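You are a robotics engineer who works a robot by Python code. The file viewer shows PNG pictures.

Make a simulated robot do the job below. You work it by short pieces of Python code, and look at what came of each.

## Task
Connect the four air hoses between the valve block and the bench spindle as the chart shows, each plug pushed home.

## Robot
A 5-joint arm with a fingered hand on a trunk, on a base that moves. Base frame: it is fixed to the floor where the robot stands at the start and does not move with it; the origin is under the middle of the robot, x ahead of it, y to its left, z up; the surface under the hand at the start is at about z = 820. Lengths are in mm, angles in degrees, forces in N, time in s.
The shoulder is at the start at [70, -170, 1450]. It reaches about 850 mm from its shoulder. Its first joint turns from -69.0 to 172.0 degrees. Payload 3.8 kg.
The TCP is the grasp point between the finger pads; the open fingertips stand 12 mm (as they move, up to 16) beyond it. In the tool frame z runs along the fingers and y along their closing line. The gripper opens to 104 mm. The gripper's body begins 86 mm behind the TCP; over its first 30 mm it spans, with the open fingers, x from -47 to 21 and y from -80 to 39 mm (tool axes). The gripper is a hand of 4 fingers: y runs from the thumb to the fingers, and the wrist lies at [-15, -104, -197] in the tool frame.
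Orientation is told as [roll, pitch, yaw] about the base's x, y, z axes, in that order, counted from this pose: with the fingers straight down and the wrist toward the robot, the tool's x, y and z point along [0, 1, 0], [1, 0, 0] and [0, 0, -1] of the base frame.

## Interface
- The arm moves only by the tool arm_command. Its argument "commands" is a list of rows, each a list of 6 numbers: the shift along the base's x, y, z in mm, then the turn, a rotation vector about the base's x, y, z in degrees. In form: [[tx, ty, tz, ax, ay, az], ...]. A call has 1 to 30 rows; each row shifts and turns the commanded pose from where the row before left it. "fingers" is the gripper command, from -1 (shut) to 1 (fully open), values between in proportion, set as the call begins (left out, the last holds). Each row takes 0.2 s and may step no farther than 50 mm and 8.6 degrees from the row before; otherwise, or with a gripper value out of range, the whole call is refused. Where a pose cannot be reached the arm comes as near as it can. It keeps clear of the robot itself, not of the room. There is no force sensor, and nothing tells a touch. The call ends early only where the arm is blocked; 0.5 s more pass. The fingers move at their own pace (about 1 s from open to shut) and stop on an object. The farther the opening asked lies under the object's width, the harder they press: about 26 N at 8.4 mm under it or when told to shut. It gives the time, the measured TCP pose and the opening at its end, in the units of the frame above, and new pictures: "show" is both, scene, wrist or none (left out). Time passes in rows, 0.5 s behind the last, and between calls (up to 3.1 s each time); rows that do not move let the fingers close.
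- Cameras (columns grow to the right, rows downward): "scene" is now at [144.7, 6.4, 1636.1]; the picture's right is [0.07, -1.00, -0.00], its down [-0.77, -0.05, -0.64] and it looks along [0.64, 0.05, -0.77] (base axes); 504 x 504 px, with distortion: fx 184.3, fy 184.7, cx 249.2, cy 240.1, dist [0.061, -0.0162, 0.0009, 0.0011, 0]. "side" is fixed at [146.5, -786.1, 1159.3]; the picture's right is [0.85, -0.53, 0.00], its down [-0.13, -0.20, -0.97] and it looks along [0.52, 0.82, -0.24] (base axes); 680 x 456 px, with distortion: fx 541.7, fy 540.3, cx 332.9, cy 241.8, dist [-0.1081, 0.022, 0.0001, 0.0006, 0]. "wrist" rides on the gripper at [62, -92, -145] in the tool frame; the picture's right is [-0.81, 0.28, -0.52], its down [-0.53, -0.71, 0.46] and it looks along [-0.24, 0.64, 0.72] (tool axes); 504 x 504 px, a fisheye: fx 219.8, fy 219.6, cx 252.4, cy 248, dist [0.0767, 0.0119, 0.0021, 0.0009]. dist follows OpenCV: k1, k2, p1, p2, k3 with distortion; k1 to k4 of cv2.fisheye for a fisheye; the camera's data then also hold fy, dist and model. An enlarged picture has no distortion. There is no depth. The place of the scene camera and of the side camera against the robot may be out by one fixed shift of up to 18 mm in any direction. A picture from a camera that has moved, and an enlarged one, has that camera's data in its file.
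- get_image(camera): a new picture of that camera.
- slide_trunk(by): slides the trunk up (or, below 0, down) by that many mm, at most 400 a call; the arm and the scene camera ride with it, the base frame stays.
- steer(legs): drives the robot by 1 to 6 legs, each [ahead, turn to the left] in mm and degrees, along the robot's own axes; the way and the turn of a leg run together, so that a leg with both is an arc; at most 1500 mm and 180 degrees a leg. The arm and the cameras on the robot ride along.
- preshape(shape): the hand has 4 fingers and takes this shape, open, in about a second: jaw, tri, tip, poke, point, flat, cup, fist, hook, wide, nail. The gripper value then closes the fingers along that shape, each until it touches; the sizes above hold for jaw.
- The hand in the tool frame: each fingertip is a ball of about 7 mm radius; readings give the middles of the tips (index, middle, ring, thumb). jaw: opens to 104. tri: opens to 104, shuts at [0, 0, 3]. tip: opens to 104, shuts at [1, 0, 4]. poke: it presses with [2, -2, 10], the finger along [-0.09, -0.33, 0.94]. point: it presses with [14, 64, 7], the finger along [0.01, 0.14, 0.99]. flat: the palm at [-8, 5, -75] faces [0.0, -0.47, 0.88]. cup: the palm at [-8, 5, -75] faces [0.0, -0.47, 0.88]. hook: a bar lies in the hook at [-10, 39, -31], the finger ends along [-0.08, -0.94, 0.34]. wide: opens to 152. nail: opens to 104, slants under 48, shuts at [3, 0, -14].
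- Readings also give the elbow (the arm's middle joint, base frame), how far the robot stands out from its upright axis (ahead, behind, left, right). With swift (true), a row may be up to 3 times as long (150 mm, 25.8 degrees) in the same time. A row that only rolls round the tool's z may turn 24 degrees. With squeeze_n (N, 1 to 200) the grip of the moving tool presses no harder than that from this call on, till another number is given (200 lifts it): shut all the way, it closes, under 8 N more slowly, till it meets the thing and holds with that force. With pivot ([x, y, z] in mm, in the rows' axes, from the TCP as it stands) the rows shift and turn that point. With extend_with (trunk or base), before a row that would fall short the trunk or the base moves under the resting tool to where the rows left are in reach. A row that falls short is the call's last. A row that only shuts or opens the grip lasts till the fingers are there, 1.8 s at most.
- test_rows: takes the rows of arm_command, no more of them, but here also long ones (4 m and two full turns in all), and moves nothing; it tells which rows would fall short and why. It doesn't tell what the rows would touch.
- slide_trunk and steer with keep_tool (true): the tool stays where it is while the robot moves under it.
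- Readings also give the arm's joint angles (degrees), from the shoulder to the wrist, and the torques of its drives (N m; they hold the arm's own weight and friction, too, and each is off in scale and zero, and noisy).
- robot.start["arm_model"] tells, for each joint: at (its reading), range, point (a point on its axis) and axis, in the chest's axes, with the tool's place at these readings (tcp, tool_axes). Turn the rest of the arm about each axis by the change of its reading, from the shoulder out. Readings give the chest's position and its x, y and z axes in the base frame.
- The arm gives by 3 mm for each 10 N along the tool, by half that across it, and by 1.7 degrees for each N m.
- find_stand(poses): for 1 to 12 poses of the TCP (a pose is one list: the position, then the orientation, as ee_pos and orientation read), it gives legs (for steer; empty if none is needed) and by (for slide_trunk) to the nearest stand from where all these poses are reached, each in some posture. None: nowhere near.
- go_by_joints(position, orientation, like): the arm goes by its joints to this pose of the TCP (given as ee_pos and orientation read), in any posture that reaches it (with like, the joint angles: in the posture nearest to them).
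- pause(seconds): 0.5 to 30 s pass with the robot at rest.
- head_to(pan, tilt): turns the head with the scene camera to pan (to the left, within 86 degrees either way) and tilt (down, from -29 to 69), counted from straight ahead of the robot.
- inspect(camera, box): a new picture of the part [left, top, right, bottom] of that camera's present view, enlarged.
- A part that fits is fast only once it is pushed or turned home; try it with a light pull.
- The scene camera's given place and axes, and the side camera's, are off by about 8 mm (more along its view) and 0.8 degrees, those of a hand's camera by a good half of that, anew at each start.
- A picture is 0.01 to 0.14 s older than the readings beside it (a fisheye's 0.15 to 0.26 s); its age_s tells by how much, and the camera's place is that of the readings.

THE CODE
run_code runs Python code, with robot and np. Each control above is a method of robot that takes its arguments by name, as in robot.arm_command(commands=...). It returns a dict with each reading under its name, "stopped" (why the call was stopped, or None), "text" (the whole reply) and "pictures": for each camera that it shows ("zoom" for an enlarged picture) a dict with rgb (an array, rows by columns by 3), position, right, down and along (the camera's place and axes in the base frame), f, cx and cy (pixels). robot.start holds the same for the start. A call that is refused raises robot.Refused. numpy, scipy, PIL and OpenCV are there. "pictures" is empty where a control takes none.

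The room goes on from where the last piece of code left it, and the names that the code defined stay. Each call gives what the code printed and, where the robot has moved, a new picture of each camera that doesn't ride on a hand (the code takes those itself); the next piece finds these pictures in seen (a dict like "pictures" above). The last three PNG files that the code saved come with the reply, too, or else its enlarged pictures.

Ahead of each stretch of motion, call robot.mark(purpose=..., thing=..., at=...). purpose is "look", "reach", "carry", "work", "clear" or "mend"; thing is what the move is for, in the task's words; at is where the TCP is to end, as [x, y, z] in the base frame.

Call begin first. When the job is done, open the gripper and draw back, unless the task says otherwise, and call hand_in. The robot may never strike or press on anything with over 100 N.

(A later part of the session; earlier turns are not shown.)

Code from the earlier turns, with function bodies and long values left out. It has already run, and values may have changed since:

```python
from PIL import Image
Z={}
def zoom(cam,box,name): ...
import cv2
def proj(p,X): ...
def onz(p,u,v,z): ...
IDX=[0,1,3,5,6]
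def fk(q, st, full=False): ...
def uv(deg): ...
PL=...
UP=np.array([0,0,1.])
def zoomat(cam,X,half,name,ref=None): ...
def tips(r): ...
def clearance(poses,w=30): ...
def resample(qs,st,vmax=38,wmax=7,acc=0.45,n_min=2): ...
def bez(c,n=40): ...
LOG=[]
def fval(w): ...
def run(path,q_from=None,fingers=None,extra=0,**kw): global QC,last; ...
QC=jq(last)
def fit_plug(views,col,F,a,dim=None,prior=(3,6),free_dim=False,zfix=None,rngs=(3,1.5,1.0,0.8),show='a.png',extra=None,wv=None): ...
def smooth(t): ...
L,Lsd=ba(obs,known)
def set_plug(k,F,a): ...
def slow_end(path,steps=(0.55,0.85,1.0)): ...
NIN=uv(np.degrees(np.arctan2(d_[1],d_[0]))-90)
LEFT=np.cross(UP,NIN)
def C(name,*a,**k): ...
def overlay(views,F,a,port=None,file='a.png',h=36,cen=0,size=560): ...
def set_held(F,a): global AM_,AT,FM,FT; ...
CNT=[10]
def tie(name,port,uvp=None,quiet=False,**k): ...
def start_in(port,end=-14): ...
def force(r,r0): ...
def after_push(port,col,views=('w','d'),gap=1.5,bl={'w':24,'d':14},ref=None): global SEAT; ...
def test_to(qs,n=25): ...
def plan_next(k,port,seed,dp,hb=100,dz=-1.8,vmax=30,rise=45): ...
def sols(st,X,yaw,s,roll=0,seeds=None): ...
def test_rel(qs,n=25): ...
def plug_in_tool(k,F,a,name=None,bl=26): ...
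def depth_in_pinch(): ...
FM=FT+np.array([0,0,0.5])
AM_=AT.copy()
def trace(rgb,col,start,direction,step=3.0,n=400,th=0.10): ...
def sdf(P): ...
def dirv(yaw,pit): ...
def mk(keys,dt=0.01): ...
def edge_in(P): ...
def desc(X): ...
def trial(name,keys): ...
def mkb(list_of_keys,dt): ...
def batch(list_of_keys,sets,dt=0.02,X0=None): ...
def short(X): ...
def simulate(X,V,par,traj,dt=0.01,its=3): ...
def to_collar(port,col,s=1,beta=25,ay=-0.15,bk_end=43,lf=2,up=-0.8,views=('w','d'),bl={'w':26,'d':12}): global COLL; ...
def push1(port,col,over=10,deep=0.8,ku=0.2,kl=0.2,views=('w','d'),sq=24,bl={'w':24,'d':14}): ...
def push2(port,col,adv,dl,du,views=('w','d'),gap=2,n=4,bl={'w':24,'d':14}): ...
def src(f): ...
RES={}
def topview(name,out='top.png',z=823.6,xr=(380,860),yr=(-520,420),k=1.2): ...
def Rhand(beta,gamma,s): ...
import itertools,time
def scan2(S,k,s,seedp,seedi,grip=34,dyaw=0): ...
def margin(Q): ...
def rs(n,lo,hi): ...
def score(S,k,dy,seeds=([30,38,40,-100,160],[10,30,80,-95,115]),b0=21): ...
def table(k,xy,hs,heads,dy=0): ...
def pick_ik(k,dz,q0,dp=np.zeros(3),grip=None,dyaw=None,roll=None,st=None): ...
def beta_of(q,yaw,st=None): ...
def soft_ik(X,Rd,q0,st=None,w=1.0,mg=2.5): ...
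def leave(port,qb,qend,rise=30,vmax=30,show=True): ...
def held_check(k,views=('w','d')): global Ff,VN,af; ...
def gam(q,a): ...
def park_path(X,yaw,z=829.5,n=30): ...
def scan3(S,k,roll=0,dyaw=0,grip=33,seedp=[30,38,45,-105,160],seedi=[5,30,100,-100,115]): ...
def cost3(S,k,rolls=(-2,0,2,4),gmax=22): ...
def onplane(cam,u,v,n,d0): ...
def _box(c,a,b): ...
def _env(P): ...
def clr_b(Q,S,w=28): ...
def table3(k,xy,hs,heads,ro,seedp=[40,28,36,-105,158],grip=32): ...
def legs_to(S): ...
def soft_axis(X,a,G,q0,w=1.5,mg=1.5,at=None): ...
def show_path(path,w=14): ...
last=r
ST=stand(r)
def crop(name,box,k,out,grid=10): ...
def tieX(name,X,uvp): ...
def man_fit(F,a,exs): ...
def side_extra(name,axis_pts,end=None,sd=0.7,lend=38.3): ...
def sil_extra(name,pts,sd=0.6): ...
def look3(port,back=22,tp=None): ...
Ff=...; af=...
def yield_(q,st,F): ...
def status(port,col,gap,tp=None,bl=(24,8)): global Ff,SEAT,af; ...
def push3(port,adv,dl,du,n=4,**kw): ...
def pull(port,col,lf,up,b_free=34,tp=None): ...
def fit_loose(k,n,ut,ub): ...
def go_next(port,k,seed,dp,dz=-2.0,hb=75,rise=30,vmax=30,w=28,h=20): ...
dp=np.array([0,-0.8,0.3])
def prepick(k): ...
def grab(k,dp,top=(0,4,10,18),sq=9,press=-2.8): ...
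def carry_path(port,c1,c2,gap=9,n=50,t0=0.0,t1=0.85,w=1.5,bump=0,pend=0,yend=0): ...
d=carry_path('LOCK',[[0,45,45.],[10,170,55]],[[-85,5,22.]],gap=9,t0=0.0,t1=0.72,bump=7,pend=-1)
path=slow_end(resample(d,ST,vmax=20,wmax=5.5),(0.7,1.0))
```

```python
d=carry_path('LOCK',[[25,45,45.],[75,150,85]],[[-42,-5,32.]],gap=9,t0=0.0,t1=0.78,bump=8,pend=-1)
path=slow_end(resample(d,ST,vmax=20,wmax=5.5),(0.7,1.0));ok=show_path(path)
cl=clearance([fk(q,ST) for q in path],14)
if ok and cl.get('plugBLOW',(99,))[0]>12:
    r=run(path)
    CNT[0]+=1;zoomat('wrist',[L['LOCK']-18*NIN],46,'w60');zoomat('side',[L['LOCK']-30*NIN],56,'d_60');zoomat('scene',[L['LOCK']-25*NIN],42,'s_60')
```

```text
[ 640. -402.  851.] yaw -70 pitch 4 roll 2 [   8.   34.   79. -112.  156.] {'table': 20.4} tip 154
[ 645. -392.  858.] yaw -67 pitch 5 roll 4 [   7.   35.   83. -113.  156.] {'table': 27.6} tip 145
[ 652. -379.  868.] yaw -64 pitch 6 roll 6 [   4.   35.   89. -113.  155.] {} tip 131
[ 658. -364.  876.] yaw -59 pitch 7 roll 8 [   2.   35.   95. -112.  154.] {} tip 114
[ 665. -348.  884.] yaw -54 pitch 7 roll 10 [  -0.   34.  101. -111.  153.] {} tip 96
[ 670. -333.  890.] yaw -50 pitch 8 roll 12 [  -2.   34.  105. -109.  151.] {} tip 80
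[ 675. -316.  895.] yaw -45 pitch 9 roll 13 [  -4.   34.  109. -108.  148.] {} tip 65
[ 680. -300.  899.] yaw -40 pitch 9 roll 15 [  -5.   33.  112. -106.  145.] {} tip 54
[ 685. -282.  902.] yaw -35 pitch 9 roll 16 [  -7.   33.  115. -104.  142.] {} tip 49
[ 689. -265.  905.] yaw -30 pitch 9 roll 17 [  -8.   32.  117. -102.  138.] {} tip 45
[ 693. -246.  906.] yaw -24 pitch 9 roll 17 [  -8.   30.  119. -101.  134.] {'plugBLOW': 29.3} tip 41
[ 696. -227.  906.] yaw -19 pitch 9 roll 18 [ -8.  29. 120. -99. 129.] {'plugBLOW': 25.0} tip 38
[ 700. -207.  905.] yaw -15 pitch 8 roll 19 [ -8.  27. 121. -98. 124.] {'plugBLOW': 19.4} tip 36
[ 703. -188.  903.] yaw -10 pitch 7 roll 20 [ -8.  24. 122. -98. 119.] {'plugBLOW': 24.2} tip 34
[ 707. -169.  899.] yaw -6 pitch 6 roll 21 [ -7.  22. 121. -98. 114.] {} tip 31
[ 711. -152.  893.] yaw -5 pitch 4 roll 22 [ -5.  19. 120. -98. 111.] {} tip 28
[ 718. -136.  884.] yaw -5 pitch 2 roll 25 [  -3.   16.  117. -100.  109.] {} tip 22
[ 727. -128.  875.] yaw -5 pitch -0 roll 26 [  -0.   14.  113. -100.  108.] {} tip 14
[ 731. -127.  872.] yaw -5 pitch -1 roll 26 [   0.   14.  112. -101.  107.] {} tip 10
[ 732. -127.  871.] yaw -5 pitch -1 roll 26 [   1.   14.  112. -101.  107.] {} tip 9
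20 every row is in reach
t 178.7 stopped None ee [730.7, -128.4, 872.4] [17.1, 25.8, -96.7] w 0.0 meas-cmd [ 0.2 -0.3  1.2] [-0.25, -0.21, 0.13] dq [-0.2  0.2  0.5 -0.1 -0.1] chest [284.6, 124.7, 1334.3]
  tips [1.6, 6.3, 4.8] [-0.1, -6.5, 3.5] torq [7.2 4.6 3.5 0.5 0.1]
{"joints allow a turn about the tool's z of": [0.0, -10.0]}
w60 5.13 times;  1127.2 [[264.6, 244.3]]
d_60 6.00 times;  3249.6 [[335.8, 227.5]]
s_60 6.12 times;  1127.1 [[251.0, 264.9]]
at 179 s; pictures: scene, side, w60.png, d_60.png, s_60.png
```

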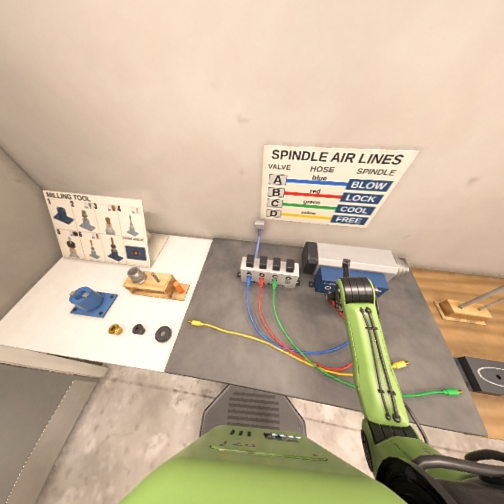

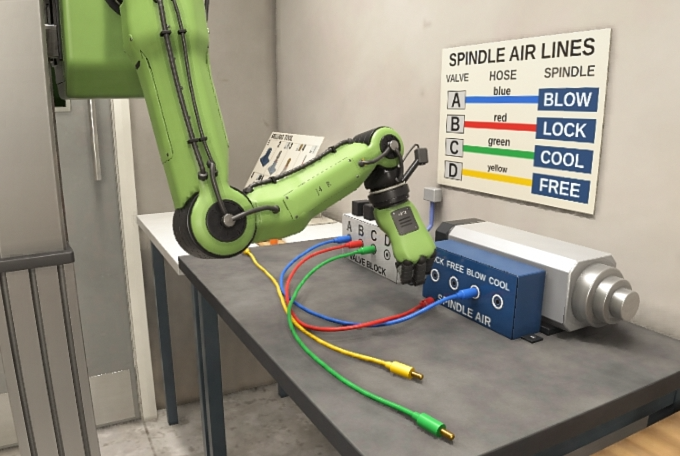

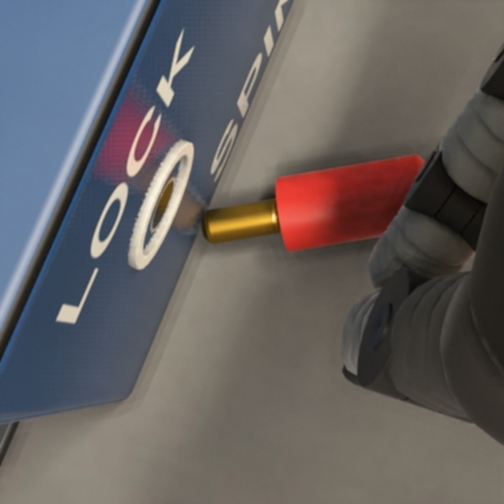

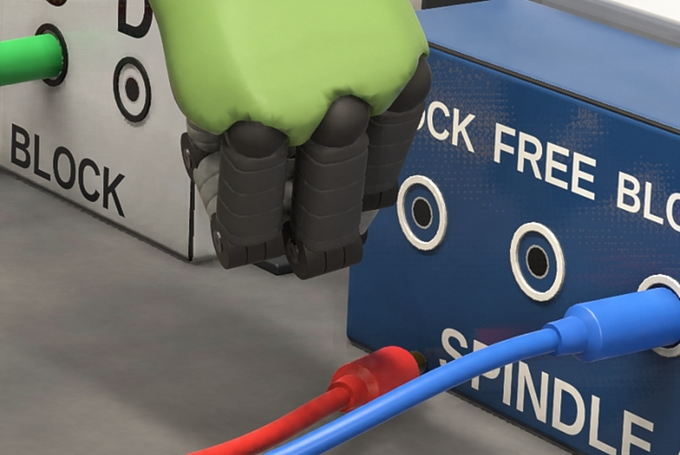

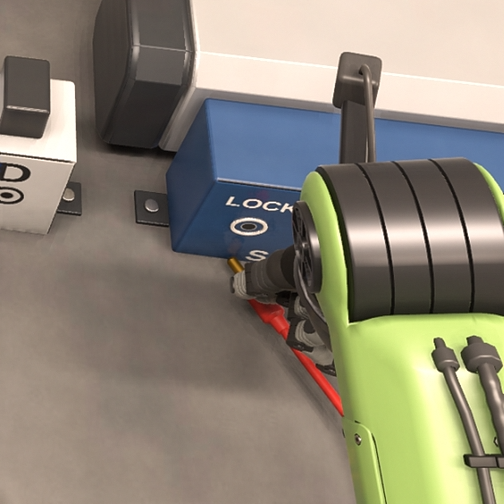

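```python
zoom('side',[240,225,520,413],'d_all3');topview('d_all3');zoom('scene',[230,260,420,450],'s_all3')
t=onz(C('w60'),205,226,828.4);b=onz(C('w60'),420,203,828.4);a=(t-b)/np.linalg.norm(t-b);print(t,b,np.degrees(np.arctan2(a[1],a[0])))
F,a,d=fit_plug({'w60':dict(body_len=22)},'r',t-15.0*a,a,prior=(4,8),zfix=828.4,show=None);RES['rR']=(F,a);set_plug('rR',F,a);print((PL['rR'][0]-L['LOCK'])@np.c_[NIN,LEFT,UP])
```

```text
d_all3 2.36 times; it has an f, cx and cy of its own 1279.7 225.0 40.3 (455, 680, 3)
s_all3 2.75 times; it has an f, cx and cy of its own 507.2 52.7 -48.0 (504, 504, 3)
[ 772.4 -132.5  828.4] [ 733.3 -148.1  828.4] 21.734820782777575
fit F [759.17, -138.47, 828.4] yaw 25.6 pitch -0.0 sd [0.06, 0.04, 0.05, 0.14, 0.11] {'w60': (44, 0.32)} 
[ -1.1  -1.5 -42.6]
at 179 s; pictures: d_all3.png, top.png, s_all3.png
```

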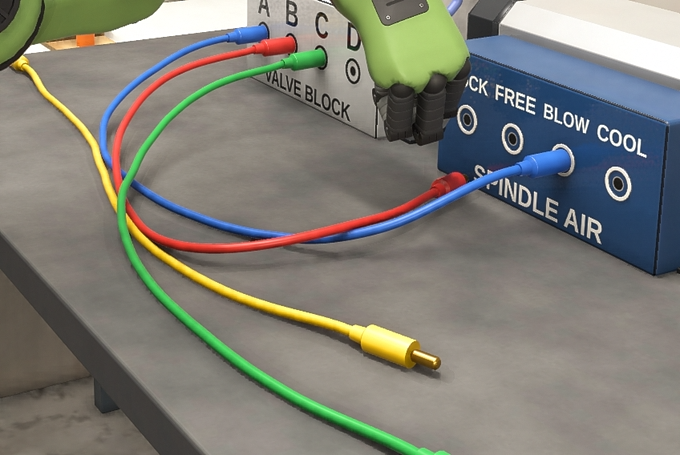

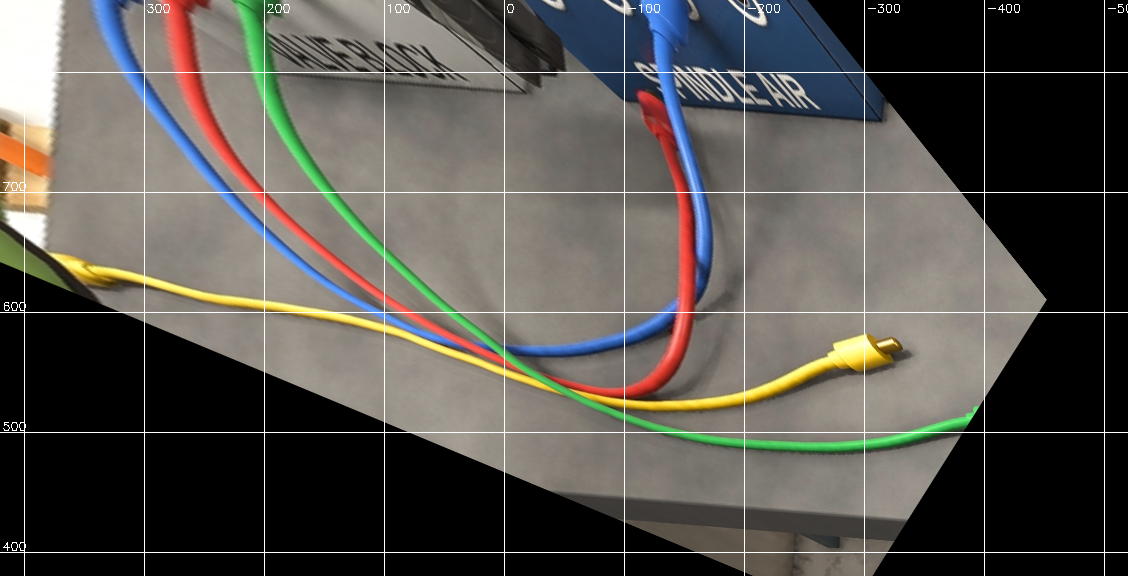

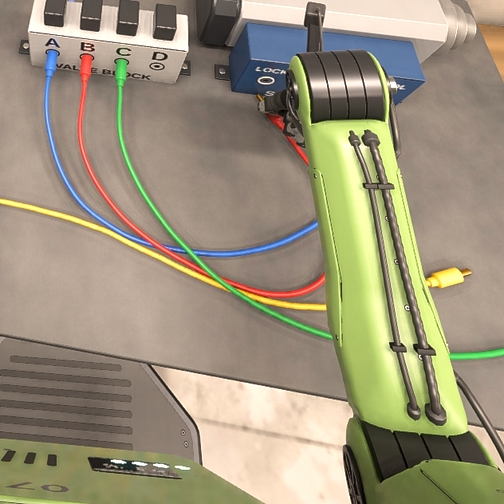

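```python
tie('w60','LOCK');tie('d_60','LOCK');tie('s_60','LOCK',search=8)
F,a=RES['rR'];F2,a2,d=fit_plug({'w60':dict(body_len=24),'d_60':dict(body_len=27,part=('body','front'))},'r',F,a,prior=(4,8),show=None);overlay(['w60','d_60','s_60'],F2,a2,None,cen=-12,size=480)
print((F2+15.65*a2-L['LOCK'])@np.c_[NIN,LEFT,UP],F2-33*a2)
import os;print(os.cpu_count())
```

```text
tie w60 LOCK score 106 shift [0.7 0.6 0.1]
tie d_60 LOCK score 175 shift [-0.  -0.1 -0.3]
tie s_60 LOCK score 122 shift [-0.4  1.4 -0.8]
fit F [759.37, -138.14, 828.07] yaw 24.6 pitch -6.5 sd [0.04, 0.03, 0.1, 0.13, 0.35] {'w60': (48, 0.26), 'd_60': (25, 0.53)} 
[ -0.9  -1.4 -44.3] [ 729.6 -151.8  831.8]
2
at 179 s; pictures: a.png
```

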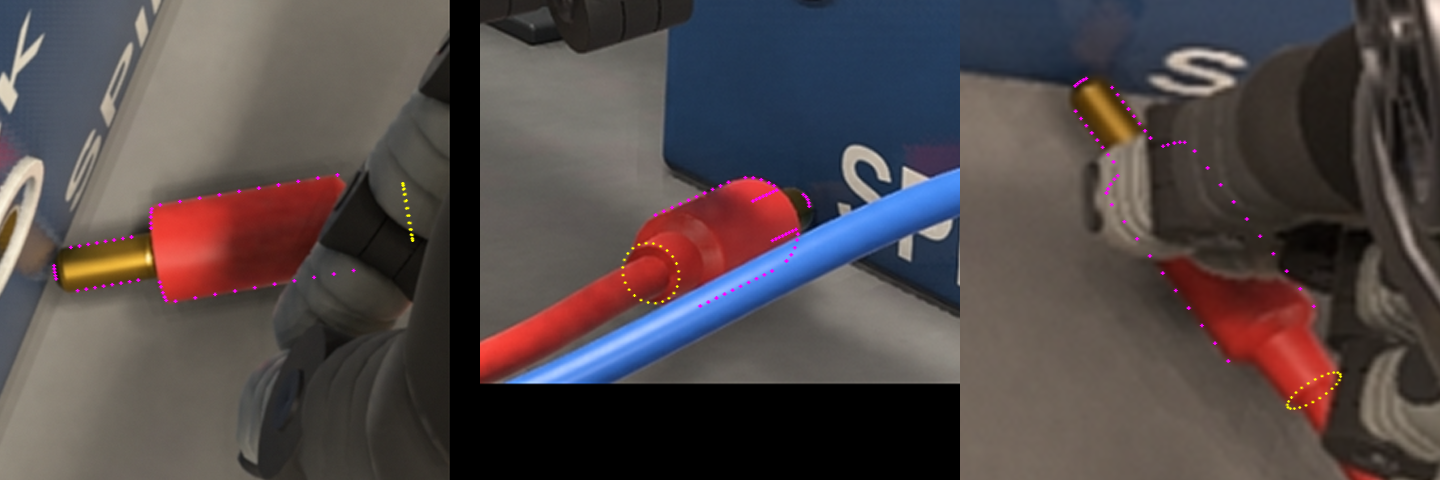

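```python
from scipy.interpolate import CubicSpline, PchipInterpolator
import scipy.linalg as sla
MN=24;mn=MN+3;mseg=np.r_[0.0375,np.full(MN,0.626/MN),0.0375];HN='brgy';TZm=0.8208
Dm=np.zeros((mn-2,mn));lb=np.full(mn-2,0.626/MN);lb[[0,-1]]/=2
for i in range(mn-2): Dm[i,i]=1/mseg[i];Dm[i,i+1]=-1/mseg[i]-1/mseg[i+1];Dm[i,i+2]=1/mseg[i+1]
KBm=Dm.T@(Dm/lb[:,None]);KBa=np.kron(np.eye(4),KBm)
# table contact points
Wt=[];rt=[]
for h in range(4):
    for i in range(2,mn-2): w=np.zeros(4*mn);w[h*mn+i]=1;Wt.append(w);rt.append(0.00275)
    for f,t_ in ((0,1),(mn-1,mn-2)):
        for s in (0.03,0.73): w=np.zeros(4*mn);w[h*mn+f]=1-s;w[h*mn+t_]=s;Wt.append(w);rt.append(0.0073)
        w=np.zeros(4*mn);w[h*mn+f]=1.35;w[h*mn+t_]=-0.35;Wt.append(w);rt.append(0.0033)
Wt=np.array(Wt);rt=np.array(rt);sid=np.array([(h,h*mn+i) for h in range(4) for i in range(mn-1)]);rseg=np.tile(np.r_[0.0068,np.full(MN,0.00275),0.0068],4)
PI_,PJ_=np.where(sid[:,0][:,None]<sid[:,0][None])
def msdf(P):
    q=P*1000-L['A'];c=np.c_[q@NIN,q@LEFT,P[:,2]*1000];best=np.full(len(P),1e9);nb=np.zeros((len(P),3))
    for a,b in (([-327,-655,760],[200,230,820.8]),([2,-484,700],[58,-262,921]),([2,-186,700],[62,36,919]),([-330,230,760],[200,900,820.8])):
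        a=np.array(a,float);b=np.array(b,float);d=c-np.clip(c,a,b);dn=np.linalg.norm(d,axis=1);n=d/np.maximum(dn,1e-9)[:,None];ins=dn<1e-9
        if ins.any():
            dd=np.c_[a-c[ins],c[ins]-b];j=dd.argmax(1);dn[ins]=dd.max(1);n[ins]=np.r_[-np.eye(3),np.eye(3)][j]
        m=dn<best;best[m]=dn[m];nb[m]=n[m]
    return best/1000,nb@np.array([NIN,LEFT,UP])
def mcontacts(X,marg=0.005):
    c=Wt@X;d,n=msdf(c);m=d-rt<marg+0.003;W=[Wt[m]];N=[n[m]];G=[(d-rt)[m]];K=[np.zeros(m.sum())]
    A=X[sid[:,1]];B=X[sid[:,1]+1];M=(A+B)/2;near=np.linalg.norm(M[PI_]-M[PJ_],axis=1)<0.045;i,j=PI_[near],PJ_[near]
    if len(i):
        d1=B[i]-A[i];d2=B[j]-A[j];r=A[i]-A[j];a=(d1*d1).sum(1);e=(d2*d2).sum(1);f=(d2*r).sum(1);cc=(d1*r).sum(1);b=(d1*d2).sum(1)
        s=np.clip((b*f-cc*e)/np.maximum(a*e-b*b,1e-14),0,1);t=np.clip((b*s+f)/e,0,1);s=np.clip((b*t-cc)/a,0,1)
        v=r+s[:,None]*d1-t[:,None]*d2;dn=np.linalg.norm(v,axis=1);n=v/np.maximum(dn,1e-9)[:,None];g=dn-rseg[i]-rseg[j]
        m=(g<marg)&(np.abs((n*d1).sum(1))<0.25*np.sqrt(a))&(np.abs((n*d2).sum(1))<0.25*np.sqrt(e));k=np.arange(m.sum());w=np.zeros((len(k),4*mn))
        w[k,sid[i[m],1]]=1-s[m];w[k,sid[i[m],1]+1]=s[m];w[k,sid[j[m],1]]=t[m]-1;w[k,sid[j[m],1]+1]=-t[m];W.append(w);N.append(n[m]);G.append(g[m]);K.append(np.ones(len(k)))
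    return np.concatenate(W),np.concatenate(N),np.concatenate(G),np.concatenate(K)
def ends(k): h=HN.index(k[0])*mn;return (h,h+1) if k[1]=='L' else (h+mn-1,h+mn-2)
def msim(X,fixed,held=None,traj=None,T=0.5,dt=0.01,Lg=0.19,mp=0.17,mu=0.6,muh=0.6,its=3,visc=0.02):
    """traj: list of (front mm, axis); returns X, loads (force, moment about the pinch 18 behind the front), history"""
    X=X.copy();V=np.zeros_like(X);w1=np.zeros(mn);w1[1:-2]+=mseg[1:-1]/2;w1[2:-1]+=mseg[1:-1]/2;w1[[0,-1]]+=0.6*mp;w1[[1,-2]]+=0.4*mp;wn=np.tile(w1,4);m=wn/9.81;kc=1500.;I3=np.eye(3)
    fx=[i for k in list(fixed)+([held] if held else []) for i in ends(k)];fr=np.setdiff1d(np.arange(4*mn),fx);fd=(3*fr[:,None]+np.arange(3)).ravel()
    cs=np.array([i for i in range(len(sid)) if not(sid[i,1] in fx and sid[i,1]+1 in fx)]);ci=sid[cs,1];cl=np.tile(mseg,4)[cs]
    EI=Lg**3;A0=np.kron(EI*KBa*(1+visc/dt)+np.diag(m*(1/dt**2+1.5/dt)),I3);loads=[];hist=[];kk=np.arange(len(cs))
    for st in (traj if held else [None]*int(T/dt)):
        X0=X.copy();W,n,g0,kind=mcontacts(X0);X=X+V*dt;Nf=kc*np.maximum(-g0,0);mus=np.where(kind>0,muh,mu);nn=n[:,:,None]*n[:,None,:]
        if held: f_,t_=ends(held);X[f_]=st[0]/1000;X[t_]=X[f_]-0.0375*st[1]
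        for it in range(its):
            dv=W@(X-X0);dn=(dv*n).sum(1);pen=-(g0+dn);act=pen>-(1e-5 if it else 2e-4);dvt=dv-dn[:,None]*n
            if it: Nf=0.5*Nf+0.5*kc*np.maximum(pen,0)
            cf=mus*Nf/np.maximum(np.linalg.norm(dvt,axis=1),5e-6)*act;Kc=(kc*act)[:,None,None]*nn+cf[:,None,None]*(I3-nn)
            f=-EI*(KBa@(X+(X-X0)*visc/dt))-(m/dt**2)[:,None]*(X-X0-V*dt)-(m*1.5/dt)[:,None]*(X-X0)-wn[:,None]*UP+W.T@((kc*pen*act)[:,None]*n-cf[:,None]*dvt)
            Wa=W[act];A=A0+(Wa.T@(Kc[act].reshape(-1,1,9)*Wa[:,:,None]).reshape(len(Wa),-1)).reshape(4*mn,4*mn,3,3).transpose(0,2,1,3).reshape(12*mn,12*mn)
            e=X[ci+1]-X[ci];l=np.linalg.norm(e,axis=1);t=e/l[:,None];J=np.zeros((len(cs),4*mn,3));J[kk,ci+1]=t;J[kk,ci]=-t;J=J.reshape(len(cs),-1);Jf=J[:,fd]
            s=np.linalg.solve(np.block([[A[np.ix_(fd,fd)],Jf.T],[Jf,np.zeros((len(cs),len(cs)))]]),np.r_[f.ravel()[fd],cl-l]);dx=np.zeros(12*mn);dx[fd]=s[:len(fd)];X=X+dx.reshape(-1,3)
        V=(X-X0)/dt;hist.append(X.copy())
        if held:
            R_=(f.ravel()-A@dx-J.T@s[len(fd):]).reshape(-1,3)[[f_,t_]];c=X[f_]-0.018*st[1];loads.append(np.r_[R_.sum(0),np.cross(X[[f_,t_]]-c,R_).sum(0)])
    return X,np.array(loads),np.array(hist)
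def poly(pts,aL,aR):
    P=np.array([list(p)+[823.6]*(3-len(p)) for p in pts],float)/1000;s=np.r_[0,np.cumsum(np.linalg.norm(np.diff(P,axis=0),axis=1))];cs=CubicSpline(s,P,bc_type=((1,-aL),(1,aR)));Q=cs(np.linspace(0,s[-1],400))
    s=np.r_[0,np.cumsum(np.linalg.norm(np.diff(Q,axis=0),axis=1))];print('len %.0f'%(s[-1]*1000));Q=np.array([np.interp(np.linspace(0,s[-1],MN+1),s,Q[:,j]) for j in range(3)]).T;Q[:,2]=np.maximum(Q[:,2],0.8236)
    return np.r_[[Q[0]+0.0375*aL],Q,[Q[-1]+0.0375*aR]]
tl=lambda p:tuple(L[p]-37.5*NIN)
X0m=np.r_[poly([tl('A'),(715,166,864),(675,140,845),(655,90,828),(650,30),(660,-20),(690,-100),(722,-190),(735,-290),(737,-364,828.2)],NIN,uv(-90)),
 poly([tl('B'),(710,118,865),(670,95,851),(640,45,831),(620,-10),(617,-70),(625,-170),(636,-290),(642,-405,828.2)],NIN,uv(-93)),
 poly([tl('C'),(700,72,868),(650,62,856),(600,38,838),(540,-3,825),(490,-60),(450,-110),(425,-190),(415,-250),(420,-300),(428,-347,828.2)],NIN,uv(-83)),
 poly([(626,319,828.2),(616,250),(613,150),(610,60),(600,-30),(585,-110),(578,-200),(578,-260),(576,-302,828.2)],uv(85),uv(-94))]
COLS={'b':(60,120,255),'r':(255,40,40),'g':(30,220,90),'y':(255,220,0)}
def mdraw(X,name,out='a.png',k=1.5):
    im=cv2.resize(Z[name]['rgb'],None,fx=k,fy=k);cam=C(name)
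    for h in range(4):
        for u in proj(cam,X[h*mn:(h+1)*mn]*1000): cv2.circle(im,tuple(np.round(u*k).astype(int).tolist()),4,(0,0,0),-1);cv2.circle(im,tuple(np.round(u*k).astype(int).tolist()),3,COLS[HN[h]],-1)
    Image.fromarray(im).save(out)
t=time.time();f_,t_=ends('gR');X1m,ld,hs=msim(X0m,['bL','rL','gL'],'gR',[(X0m[f_]*1000,uv(-83))]*60);print(time.time()-t,ld[-1].round(3).tolist());mdraw(X1m,'d_all')
```

```text
len 624
len 614
len 622
len 625
1.740013837814331 [-0.074, -0.068, -0.337, -0.013, -0.002, -0.004]
at 179 s; pictures: a.png
```

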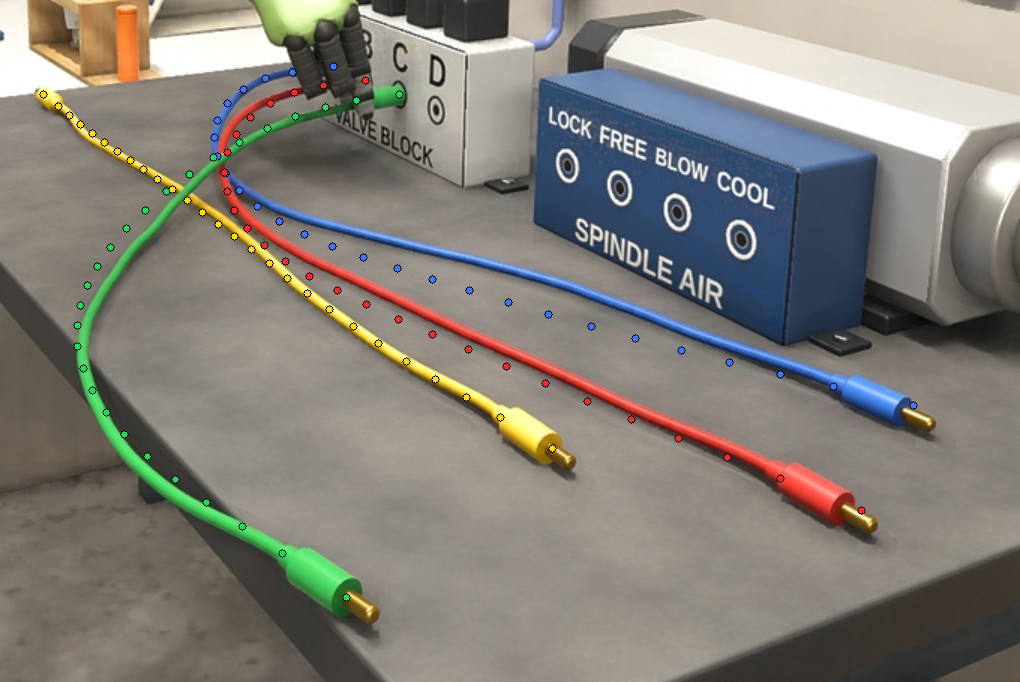

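```python
def ktraj(keys,dt=0.02,speed=90.):
    """keys: x,y,z of the pinch (18 behind the front), yaw, pitch"""
    K=np.array(keys,float);ds=np.maximum(np.linalg.norm(np.diff(K[:,:3],axis=0),axis=1),np.abs(np.diff(K[:,3]))*3.3);s=np.r_[0,np.cumsum(np.maximum(ds,1))];f=PchipInterpolator(s,K) if len(K)>2 else (lambda u:np.array([np.interp(u,s,K[:,j]) for j in range(5)]).T)
    n=int(s[-1]/speed/dt*1.15)+2;u=np.arange(1,n+1)/n;u=0.7*u+0.3*smooth(u);P=f(u*s[-1]);P=np.r_[P,[P[-1]]*15]
    return [(p[:3]+18*dirv(p[3],p[4]),dirv(p[3],p[4])) for p in P]
def key_of(X,k):
    f_,t_=ends(k);a=(X[f_]-X[t_])/0.0375;return [*(X[f_]*1000-18*a),np.degrees(np.arctan2(a[1],a[0])),np.degrees(np.arcsin(np.clip(a[2],-1,1)))]
def lstat(ld,traj,step=None):
    out=[]
    for l,(F,a) in zip(ld,traj):
        n_=np.cross(UP,a);n_/=np.linalg.norm(n_);u_=np.cross(a,n_);out.append([l[:3]@a,l[:3]@n_,l[:3]@u_,-1000*l[3:]@n_,1000*l[3:]@u_])
    out=np.array(out);sm=np.array([np.median(out[max(0,i-3):i+4],0) for i in range(len(out))])
    if step:
        for i in list(range(4,len(out),step))+[len(out)-1]: print('  ',(traj[i][0]-18*traj[i][1]).round(0),'yaw %4.0f'%np.degrees(np.arctan2(traj[i][1][1],traj[i][1][0])),'F ax/left/up',sm[i,:3].round(2).tolist(),'M nose-up %.0f yaw %.0f'%tuple(sm[i,3:]))
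    return sm
KG=[(434,-372,840,-81,3),(475,-398,843,-72,1),(506,-420,831,-67,0)]
KB_=[(739,-388,842,-86,3),(737,-387,878,-85,3),(727,-378,870,-73,5),(708,-342,870,-51,5),(698,-296,871,-28,3),(702,-258,871,-10,4),(724,-226,871,-3,7),(749,-228,870.6,-4.6,0)]
KR=[(639,-405,848,-70,3),(652,-379,868,-64,6),(670,-333,890,-50,8),(685,-282,902,-35,9),(696,-227,906,-19,9),(703,-188,903,-10,7),(711,-152,893,-5,4),(732,-127,871,-4.6,-1)]
def history(par,verbose=False):
    fx=['bL','rL','gL'];X,_,_=msim(X0m,fx,'gR',ktraj([key_of(X0m,'gR')]+KG),dt=0.02,**par);X,_,_=msim(X,fx,T=0.3,dt=0.02,**par)
    tr=ktraj([key_of(X,'bR')]+KB_);Xb,ld,_=msim(X,fx,'bR',tr,dt=0.02,**par)
    if verbose: print('blue');lstat(ld,tr,25)
    fx=fx+['bR'];tr=ktraj([key_of(Xb,'rR')]+KR);Xr,ld,hs=msim(Xb,fx,'rR',tr,dt=0.02,**par)
    if verbose: print('red');lstat(ld,tr,20)
    Xd,_,_=msim(Xr,fx,T=1.0,dt=0.02,**par);print('dropped',np.round(key_of(Xd,'rR'),0));return Xb,Xr,Xd
t=time.time();PAR=dict(Lg=0.17,mu=0.9,muh=0.7);Xb,Xr,Xd=history(PAR,True);print(time.time()-t);mdraw(Xb,'d_all2','a.png');mdraw(Xd,'d_all3','b.png')
```

```text
blue
   [ 738. -386.  834.] yaw  -87 F ax/left/up [-0.13, -0.0, -0.31] M nose-up 8 yaw 5
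   [ 738. -388.  871.] yaw  -85 F ax/left/up [-0.1, -0.05, -0.41] M nose-up 23 yaw 9
   [ 731. -382.  873.] yaw  -78 F ax/left/up [0.12, -0.0, -0.38] M nose-up 21 yaw 2
   [ 720. -367.  870.] yaw  -65 F ax/left/up [0.12, -0.02, -0.37] M nose-up 20 yaw -3
   [ 708. -343.  870.] yaw  -52 F ax/left/up [0.86, -0.26, -0.28] M nose-up 18 yaw 7
   [ 701. -317.  871.] yaw  -38 F ax/left/up [1.1, -0.58, -0.18] M nose-up 13 yaw 24
   [ 698. -290.  871.] yaw  -25 F ax/left/up [0.93, -0.76, -0.14] M nose-up 11 yaw 31
   [ 701. -264.  871.] yaw  -12 F ax/left/up [0.75, -0.86, -0.14] M nose-up 10 yaw 32
   [ 717. -230.  871.] yaw   -4 F ax/left/up [0.68, -0.91, -0.16] M nose-up 7 yaw 46
   [ 745. -227.  871.] yaw   -4 F ax/left/up [-16.26, 7.15, 12.93] M nose-up 413 yaw 270
   [ 749. -228.  871.] yaw   -5 F ax/left/up [-28.24, -0.67, -0.17] M nose-up 12 yaw 30
red
   [ 641. -421.  832.] yaw  -78 F ax/left/up [0.49, -0.0, -0.3] M nose-up 7 yaw -2
   [ 639. -406.  847.] yaw  -70 F ax/left/up [0.72, -0.11, -0.32] M nose-up 15 yaw 4
   [ 649. -385.  864.] yaw  -65 F ax/left/up [0.64, -0.14, -0.34] M nose-up 19 yaw 10
   [ 660. -359.  879.] yaw  -58 F ax/left/up [0.92, -0.24, -0.3] M nose-up 22 yaw 19
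   [ 671. -329.  891.] yaw  -49 F ax/left/up [1.03, -0.35, -0.25] M nose-up 23 yaw 30
   [ 681. -296.  900.] yaw  -39 F ax/left/up [1.14, -0.47, -0.18] M nose-up 20 yaw 44
   [ 689. -262.  904.] yaw  -29 F ax/left/up [1.25, -0.59, -0.07] M nose-up 13 yaw 60
   [ 696. -227.  906.] yaw  -19 F ax/left/up [1.17, -0.68, -0.01] M nose-up 7 yaw 70
   [ 702. -194.  904.] yaw  -11 F ax/left/up [1.09, -0.72, 0.06] M nose-up 1 yaw 78
   [ 708. -163.  897.] yaw   -6 F ax/left/up [1.07, -0.72, 0.12] M nose-up -6 yaw 85
   [ 717. -141.  886.] yaw   -5 F ax/left/up [1.09, -0.67, 0.1] M nose-up -8 yaw 89
   [ 732. -127.  871.] yaw   -5 F ax/left/up [1.03, -0.61, 0.01] M nose-up -4 yaw 86
   [ 732. -127.  871.] yaw   -5 F ax/left/up [1.04, -0.6, 0.01] M nose-up -3 yaw 85
dropped [ 747. -144.  863.   31.    5.]
16.95108389854431
at 179 s; pictures: a.png, b.png
```

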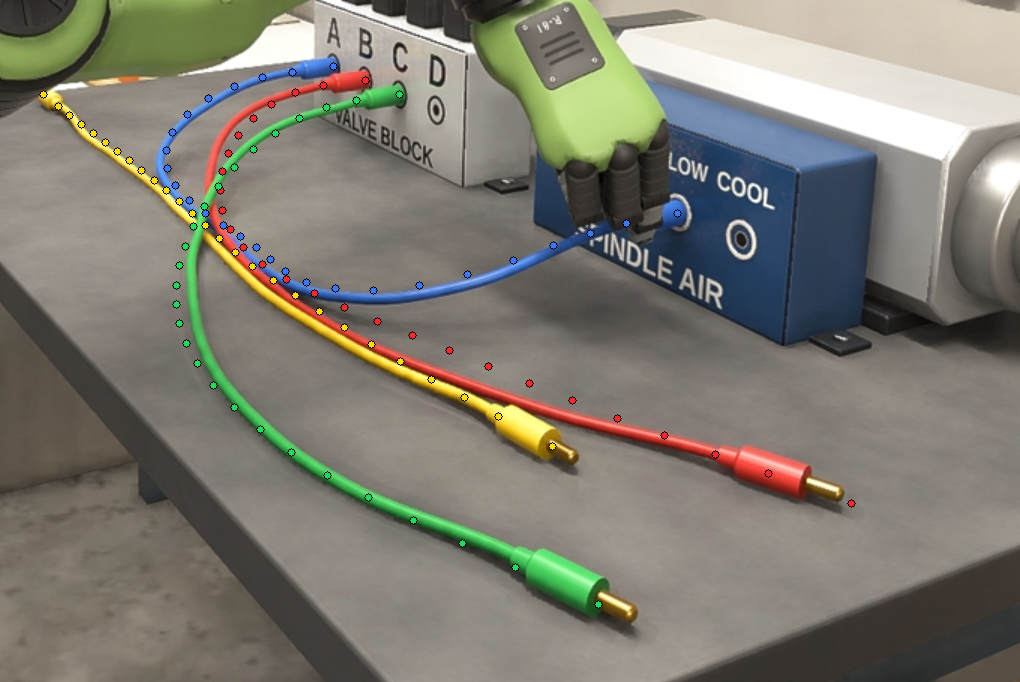

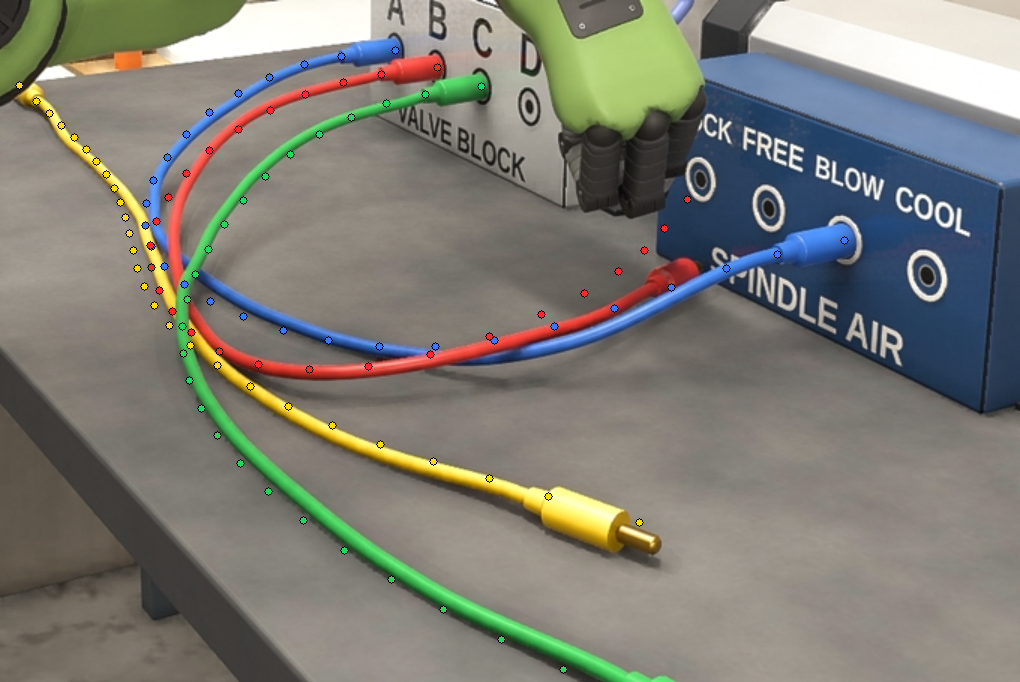

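```python
for q,r in LOG[-14:]: print(r['time_s'],np.array(r['joint torques'])[IDX].tolist(),r['width'])
fxR=['bL','rL','gL','bR'];KD=[743,-146,830,24.6,-6.5]
Xs,ld,_=msim(Xr,fxR,'rR',ktraj([key_of(Xr,'rR'),(738,-140,850,15,-4),KD]),dt=0.02,**PAR);mdraw(Xs,'d_all3','a.png')
END=(732,-127,870.6,-4.6,0)
for nm,keys in (('direct',[KD,(732,-142,845,15,-3),END]),
   ('left 70',[KD,(728,-135,833,25,-5),(720,-90,836,30,-3),(722,-55,840,30,0),(725,-80,858,12,0),END]),
   ('left 110',[KD,(728,-135,833,25,-5),(720,-80,836,32,-3),(725,-15,840,40,0),(725,-60,858,15,0),END])):
    tr=ktraj(keys);X,ld,_=msim(Xs,fxR,'rR',tr,dt=0.02,**PAR);print(nm);lstat(ld,tr,18)
```

```text
139.7 [14.98, 7.75, 2.73, -0.31, 0.14] 28.4
147.2 [11.1, 5.2, 1.7, 0.8, 0.03] 29.4
151.1 [13.66, 8.53, 3.22, -0.33, 0.2] 11.2
157.1 [7.99, 7.97, 3.39, 0.36, 0.16] 8.6
158.5 [9.53, 6.93, 3.16, 0.24, 0.15] 9.9
160.8 [11.69, 6.0, 3.53, 1.1, 0.2] 8.6
162.4 [6.74, 7.82, 3.3, 0.42, 0.1] 23.5
163.3 [6.77, 7.94, 3.06, 0.46, 0.13] 23.5
166.3 [10.86, 8.54, 5.57, 2.45, 0.36] 1.1
167.4 [12.53, 6.69, 5.87, 2.84, 0.27] 0.0
168.7 [3.89, 7.69, 2.7, -0.72, -0.05] 0.0
172.0 [7.35, 9.29, 2.18, 0.04, 0.03] 30.4
174.2 [8.05, 11.91, 2.35, -0.17, 0.14] 9.5
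178.7 [7.2, 4.6, 3.52, 0.54, 0.14] 0.0
direct
   [ 740. -145.  833.] yaw   23 F ax/left/up [0.69, -0.58, 0.09] M nose-up -18 yaw 27
   [ 732. -142.  846.] yaw   14 F ax/left/up [0.6, -0.77, -0.02] M nose-up -6 yaw 57
   [ 732. -136.  859.] yaw    5 F ax/left/up [0.84, -0.73, -0.1] M nose-up 3 yaw 75
   [ 732. -128.  869.] yaw   -3 F ax/left/up [1.02, -0.63, -0.04] M nose-up -0 yaw 84
   [ 732. -127.  871.] yaw   -5 F ax/left/up [1.04, -0.59, -0.03] M nose-up -2 yaw 84
   [ 732. -127.  871.] yaw   -5 F ax/left/up [1.03, -0.59, -0.03] M nose-up -2 yaw 84
left 70
   [ 737. -143.  831.] yaw   25 F ax/left/up [0.75, -0.62, 0.12] M nose-up -21 yaw 29
   [ 725. -126.  834.] yaw   26 F ax/left/up [0.42, -0.81, 0.06] M nose-up -15 yaw 50
   [720. -97. 836.] yaw   30 F ax/left/up [0.39, -0.85, -0.03] M nose-up -9 yaw 60
   [721. -60. 838.] yaw   30 F ax/left/up [0.46, -0.82, -0.1] M nose-up -7 yaw 71
   [723. -60. 845.] yaw   26 F ax/left/up [0.77, -0.74, -0.11] M nose-up -5 yaw 74
   [725. -76. 856.] yaw   14 F ax/left/up [0.9, -0.72, -0.1] M nose-up -1 yaw 85
   [727. -96. 864.] yaw    5 F ax/left/up [0.99, -0.65, -0.06] M nose-up -2 yaw 86
   [ 731. -119.  869.] yaw   -2 F ax/left/up [1.01, -0.59, -0.04] M nose-up -2 yaw 82
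   [ 732. -127.  871.] yaw   -5 F ax/left/up [1.01, -0.57, -0.04] M nose-up -1 yaw 81
   [ 732. -127.  871.] yaw   -5 F ax/left/up [1.01, -0.57, -0.04] M nose-up -1 yaw 81
left 110
   [ 737. -143.  831.] yaw   25 F ax/left/up [0.75, -0.62, 0.12] M nose-up -21 yaw 29
   [ 726. -127.  834.] yaw   26 F ax/left/up [0.41, -0.8, 0.06] M nose-up -15 yaw 49
   [ 721. -100.  835.] yaw   29 F ax/left/up [0.39, -0.84, -0.03] M nose-up -9 yaw 59
   [720. -68. 837.] yaw   33 F ax/left/up [0.35, -0.82, -0.09] M nose-up -6 yaw 62
   [723. -29. 838.] yaw   38 F ax/left/up [0.27, -0.74, -0.15] M nose-up -3 yaw 60
   [725. -16. 841.] yaw   40 F ax/left/up [0.44, -0.68, -0.17] M nose-up -1 yaw 60
   [725. -30. 848.] yaw   31 F ax/left/up [0.63, -0.71, -0.14] M nose-up -1 yaw 72
   [725. -52. 856.] yaw   19 F ax/left/up [0.84, -0.7, -0.11] M nose-up -1 yaw 85
   [726. -74. 861.] yaw   10 F ax/left/up [0.96, -0.66, -0.07] M nose-up -3 yaw 88
   [728. -99. 866.] yaw    2 F ax/left/up [1.01, -0.61, -0.04] M nose-up -4 yaw 85
   [ 732. -124.  870.] yaw   -4 F ax/left/up [1.01, -0.57, -0.05] M nose-up -1 yaw 80
   [ 732. -127.  871.] yaw   -5 F ax/left/up [1.0, -0.57, -0.05] M nose-up -1 yaw 80
at 179 s; pictures: a.png
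```

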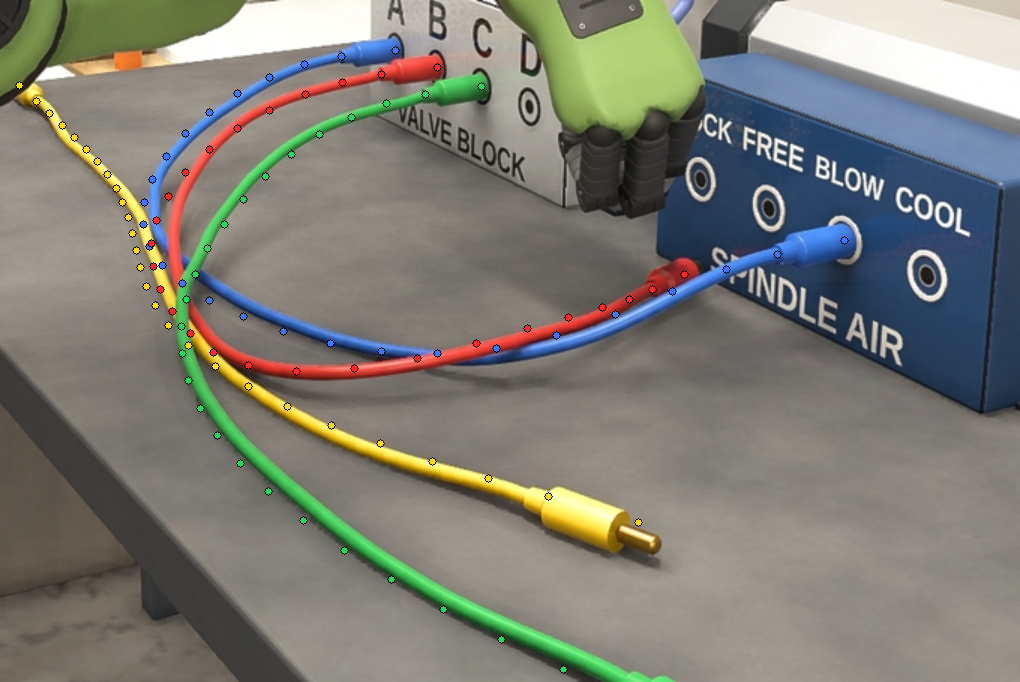

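```python
tr=ktraj([KD,(732,-142,845,15,-3),END,END]);X,ld,_=msim(Xs,fxR,'rR',tr+tr[-1:]*50,dt=0.02,Lg=0.17,mu=0.03,muh=0.03);print('frictionless',lstat(ld,tr+tr[-1:]*50)[-1].round(2).tolist())
for nm,keys in (('back 70',[KD,(710,-155,838,27,-6),(665,-140,850,35,-3),(660,-95,855,38,0),(700,-95,865,18,0),END]),
   ('back-left',[KD,(715,-140,835,28,-5),(680,-90,842,42,-2),(665,-30,845,55,0),(705,-60,860,25,0),END]),
   ('left then right',[KD,(725,-135,833,28,-5),(690,-70,840,45,-2),(690,-10,842,55,0),(735,-90,860,15,0),(735,-170,870,-8,0),END])):
    tr=ktraj(keys);X,ld,_=msim(Xs,fxR,'rR',tr,dt=0.02,**PAR);print(nm,'apex',(X[mn:2*mn][X[mn:2*mn,0].argmin()]*1000).round(0));lstat(ld,tr,25)
```

```text
frictionless [-0.0, -0.21, -0.37, 23.11, 8.7]
back 70 apex [509. -88. 824.]
   [ 738. -149.  831.] yaw   25 F ax/left/up [0.78, -0.54, 0.1] M nose-up -20 yaw 19
   [ 706. -155.  839.] yaw   27 F ax/left/up [0.82, -0.74, 0.21] M nose-up -19 yaw 33
   [ 667. -142.  849.] yaw   34 F ax/left/up [0.56, -1.12, -0.01] M nose-up -1 yaw 58
   [660. -97. 854.] yaw   38 F ax/left/up [0.66, -1.18, 0.01] M nose-up -8 yaw 83
   [679. -95. 861.] yaw   29 F ax/left/up [0.65, -0.99, 0.0] M nose-up -6 yaw 79
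   [707. -97. 866.] yaw   14 F ax/left/up [0.75, -0.77, -0.06] M nose-up -1 yaw 78
   [ 723. -112.  869.] yaw    2 F ax/left/up [0.75, -0.64, -0.11] M nose-up 5 yaw 74
   [ 732. -127.  871.] yaw   -5 F ax/left/up [0.75, -0.57, -0.15] M nose-up 9 yaw 70
   [ 732. -127.  871.] yaw   -5 F ax/left/up [0.75, -0.57, -0.15] M nose-up 9 yaw 70
back-left apex [513. -91. 824.]
   [ 737. -146.  831.] yaw   25 F ax/left/up [0.77, -0.59, 0.11] M nose-up -21 yaw 24
   [ 709. -136.  836.] yaw   29 F ax/left/up [0.72, -0.83, 0.15] M nose-up -20 yaw 45
   [ 686. -104.  841.] yaw   38 F ax/left/up [0.46, -1.04, 0.01] M nose-up -9 yaw 63
   [671. -59. 843.] yaw   49 F ax/left/up [0.34, -1.03, -0.07] M nose-up -6 yaw 69
   [666. -30. 846.] yaw   55 F ax/left/up [0.34, -0.97, -0.09] M nose-up -5 yaw 69
   [683. -41. 852.] yaw   42 F ax/left/up [0.5, -0.92, -0.1] M nose-up -1 yaw 75
   [704. -59. 860.] yaw   26 F ax/left/up [0.67, -0.81, -0.09] M nose-up -1 yaw 80
   [717. -81. 865.] yaw   14 F ax/left/up [0.78, -0.72, -0.08] M nose-up -1 yaw 80
   [ 726. -107.  868.] yaw    3 F ax/left/up [0.84, -0.63, -0.09] M nose-up 2 yaw 78
   [ 732. -127.  871.] yaw   -5 F ax/left/up [0.86, -0.57, -0.11] M nose-up 5 yaw 74
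   [ 732. -127.  871.] yaw   -5 F ax/left/up [0.86, -0.57, -0.11] M nose-up 5 yaw 74
left then right apex [516. -91. 824.]
   [ 738. -143.  831.] yaw   25 F ax/left/up [0.71, -0.6, 0.12] M nose-up -21 yaw 26
   [ 715. -124.  835.] yaw   31 F ax/left/up [0.58, -0.85, 0.1] M nose-up -18 yaw 48
   [694. -91. 839.] yaw   40 F ax/left/up [0.38, -0.97, -0.01] M nose-up -9 yaw 61
   [690. -48. 841.] yaw   49 F ax/left/up [0.22, -0.88, -0.09] M nose-up -5 yaw 58
   [690. -10. 842.] yaw   55 F ax/left/up [0.18, -0.76, -0.14] M nose-up -3 yaw 54
   [703. -25. 847.] yaw   47 F ax/left/up [0.4, -0.74, -0.14] M nose-up -1 yaw 57
   [725. -57. 854.] yaw   30 F ax/left/up [0.48, -0.69, -0.16] M nose-up 3 yaw 60
   [735. -92. 860.] yaw   14 F ax/left/up [0.65, -0.65, -0.16] M nose-up 6 yaw 65
   [ 735. -142.  867.] yaw   -1 F ax/left/up [0.8, -0.59, -0.15] M nose-up 8 yaw 64
   [ 735. -170.  870.] yaw   -8 F ax/left/up [0.78, -0.55, -0.17] M nose-up 11 yaw 58
   [ 733. -143.  871.] yaw   -6 F ax/left/up [0.94, -0.58, -0.1] M nose-up 5 yaw 73
   [ 732. -127.  871.] yaw   -5 F ax/left/up [0.96, -0.56, -0.08] M nose-up 2 yaw 77
at 179 s; pictures: none, as the robot has not moved
```

```python
FING=[None]
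_mc=mcontacts
def mcontacts(X,marg=0.005):
    W,N,G,K=_mc(X,marg)
    if FING[0] is not None and len(FING[0]):
        c,c_prev=FING[0].pop(0);A=X[sid[:,1]];B=X[sid[:,1]+1];d=(B-A)[:,:2];s=np.clip(((c_prev[:2]-A[:,:2])*d).sum(1)/(d*d).sum(1),0,1);P=A+s[:,None]*(B-A);v=P[:,:2]-c_prev[:2];dn=np.linalg.norm(v,axis=1);n=np.c_[v/dn[:,None],0*dn]
        g=dn-0.009-rseg-n[:,:2]@(c-c_prev)[:2];m=(g<marg)&(P[:,2]>c[2]-0.005)&(np.abs((n[:,:2]*d).sum(1))<0.3*np.linalg.norm(d,axis=1));k=np.arange(m.sum());w=np.zeros((len(k),4*mn));w[k,sid[m,1]]=1-s[m];w[k,sid[m,1]+1]=s[m]
        W=np.r_[W,w];N=np.r_[N,n[m]];G=np.r_[G,g[m]];K=np.r_[K,np.ones(len(k))]
    return W,N,G,K
def sweep(X,fixed,pts,speed=80.,par=None):
    P=np.array(pts,float)/1000;s=np.r_[0,np.cumsum(np.linalg.norm(np.diff(P,axis=0),axis=1))];u=np.arange(0,s[-1],speed/1000*0.02);Q=np.array([np.interp(u,s,P[:,j]) for j in range(3)]).T
    FING[0]=list(zip(Q[1:],Q[:-1]));X,_,hs=msim(X,fixed,T=0.02*len(Q)+0.5,dt=0.02,**(par or PAR));FING[0]=None;return X
def mtop(Xs_,out='a.png',k=0.9,xr=(400,820),yr=(-480,400)):
    tiles=[]
    for X in Xs_:
        im=np.full((int((xr[1]-xr[0])*k),int((yr[1]-yr[0])*k),3),110,np.uint8);px=lambda P:tuple(np.round([(yr[1]-P[1])*k,(xr[1]-P[0])*k]).astype(int).tolist())
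        for x in range(400,xr[1],100): cv2.line(im,px([x,yr[0]]),px([x,yr[1]]),(135,135,135),1)
        for y in range(-400,yr[1],100): cv2.line(im,px([xr[0],y]),px([xr[1],y]),(135,135,135) if y else (200,200,200),1)
        cv2.line(im,px([417,-410]),px([493,375]),(0,0,0),1)
        for p in L.values(): cv2.circle(im,px(p),3,(255,255,255),-1)
        M=(X[sid[:,1]]+X[sid[:,1]+1])/2
        for i in np.argsort(M[:,2]): cv2.line(im,px(X[sid[i,1]]*1000),px(X[sid[i,1]+1]*1000),COLS[HN[sid[i,0]]],int(2000*rseg[i]*k),cv2.LINE_AA)
        tiles.append(im)
    if len(tiles)%2 and len(tiles)>1: tiles.append(tiles[0]*0)
    Image.fromarray(np.vstack([np.hstack(tiles[i:i+2]) for i in range(0,len(tiles),2)])).save(out)
Xs0,_,_=msim(Xs,fxR,T=0.5,dt=0.02,**PAR);print(np.round(key_of(Xs0,'rR')),(Xs0[mn+14:2*mn]*1000).round(0).tolist())
outs=[Xs0]
for pts in ([(575,-185,826),(560,-90,826)],[(575,-185,826),(555,-90,826),(535,-55,826)],[(590,-190,826),(570,-120,826),(545,-50,826),(530,-30,826)]):
    X=sweep(Xs0,fxR,pts);k0=key_of(X,'rR');tr=ktraj([k0,(k0[0]-8,k0[1],845,(k0[3]-4.6)/2,0),END]);X2,ld,_=msim(X,fxR,'rR',tr,dt=0.02,**PAR);sm=lstat(ld,tr);print(pts,np.round(k0),'max yaw moment %.0f'%np.abs(sm[:,4]).max(),sm[-1].round(2).tolist());outs.append(X)
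mtop(outs,k=0.75)
```

```text
[ 745. -153.  831.   26.  -11.] [[529.0, -69.0, 824.0], [528.0, -95.0, 825.0], [532.0, -120.0, 828.0], [542.0, -144.0, 833.0], [558.0, -164.0, 838.0], [579.0, -178.0, 843.0], [603.0, -186.0, 846.0], [629.0, -188.0, 848.0], [655.0, -186.0, 847.0], [681.0, -181.0, 844.0], [705.0, -172.0, 840.0], [728.0, -161.0, 835.0], [761.0, -145.0, 828.0]]
[(575, -185, 826), (560, -90, 826)] [ 745. -152.  831.   25.   -9.] max yaw moment 72 [0.94, -0.6, -0.1, 5.99, 70.63]
[(575, -185, 826), (555, -90, 826), (535, -55, 826)] [ 745. -152.  830.   24.   -9.] max yaw moment 70 [0.94, -0.6, -0.09, 5.78, 69.44]
[(590, -190, 826), (570, -120, 826), (545, -50, 826), (530, -30, 826)] [ 744. -150.  830.   20.   -7.] max yaw moment 62 [0.83, -0.59, -0.13, 8.31, 61.3]
at 179 s; pictures: a.png
```

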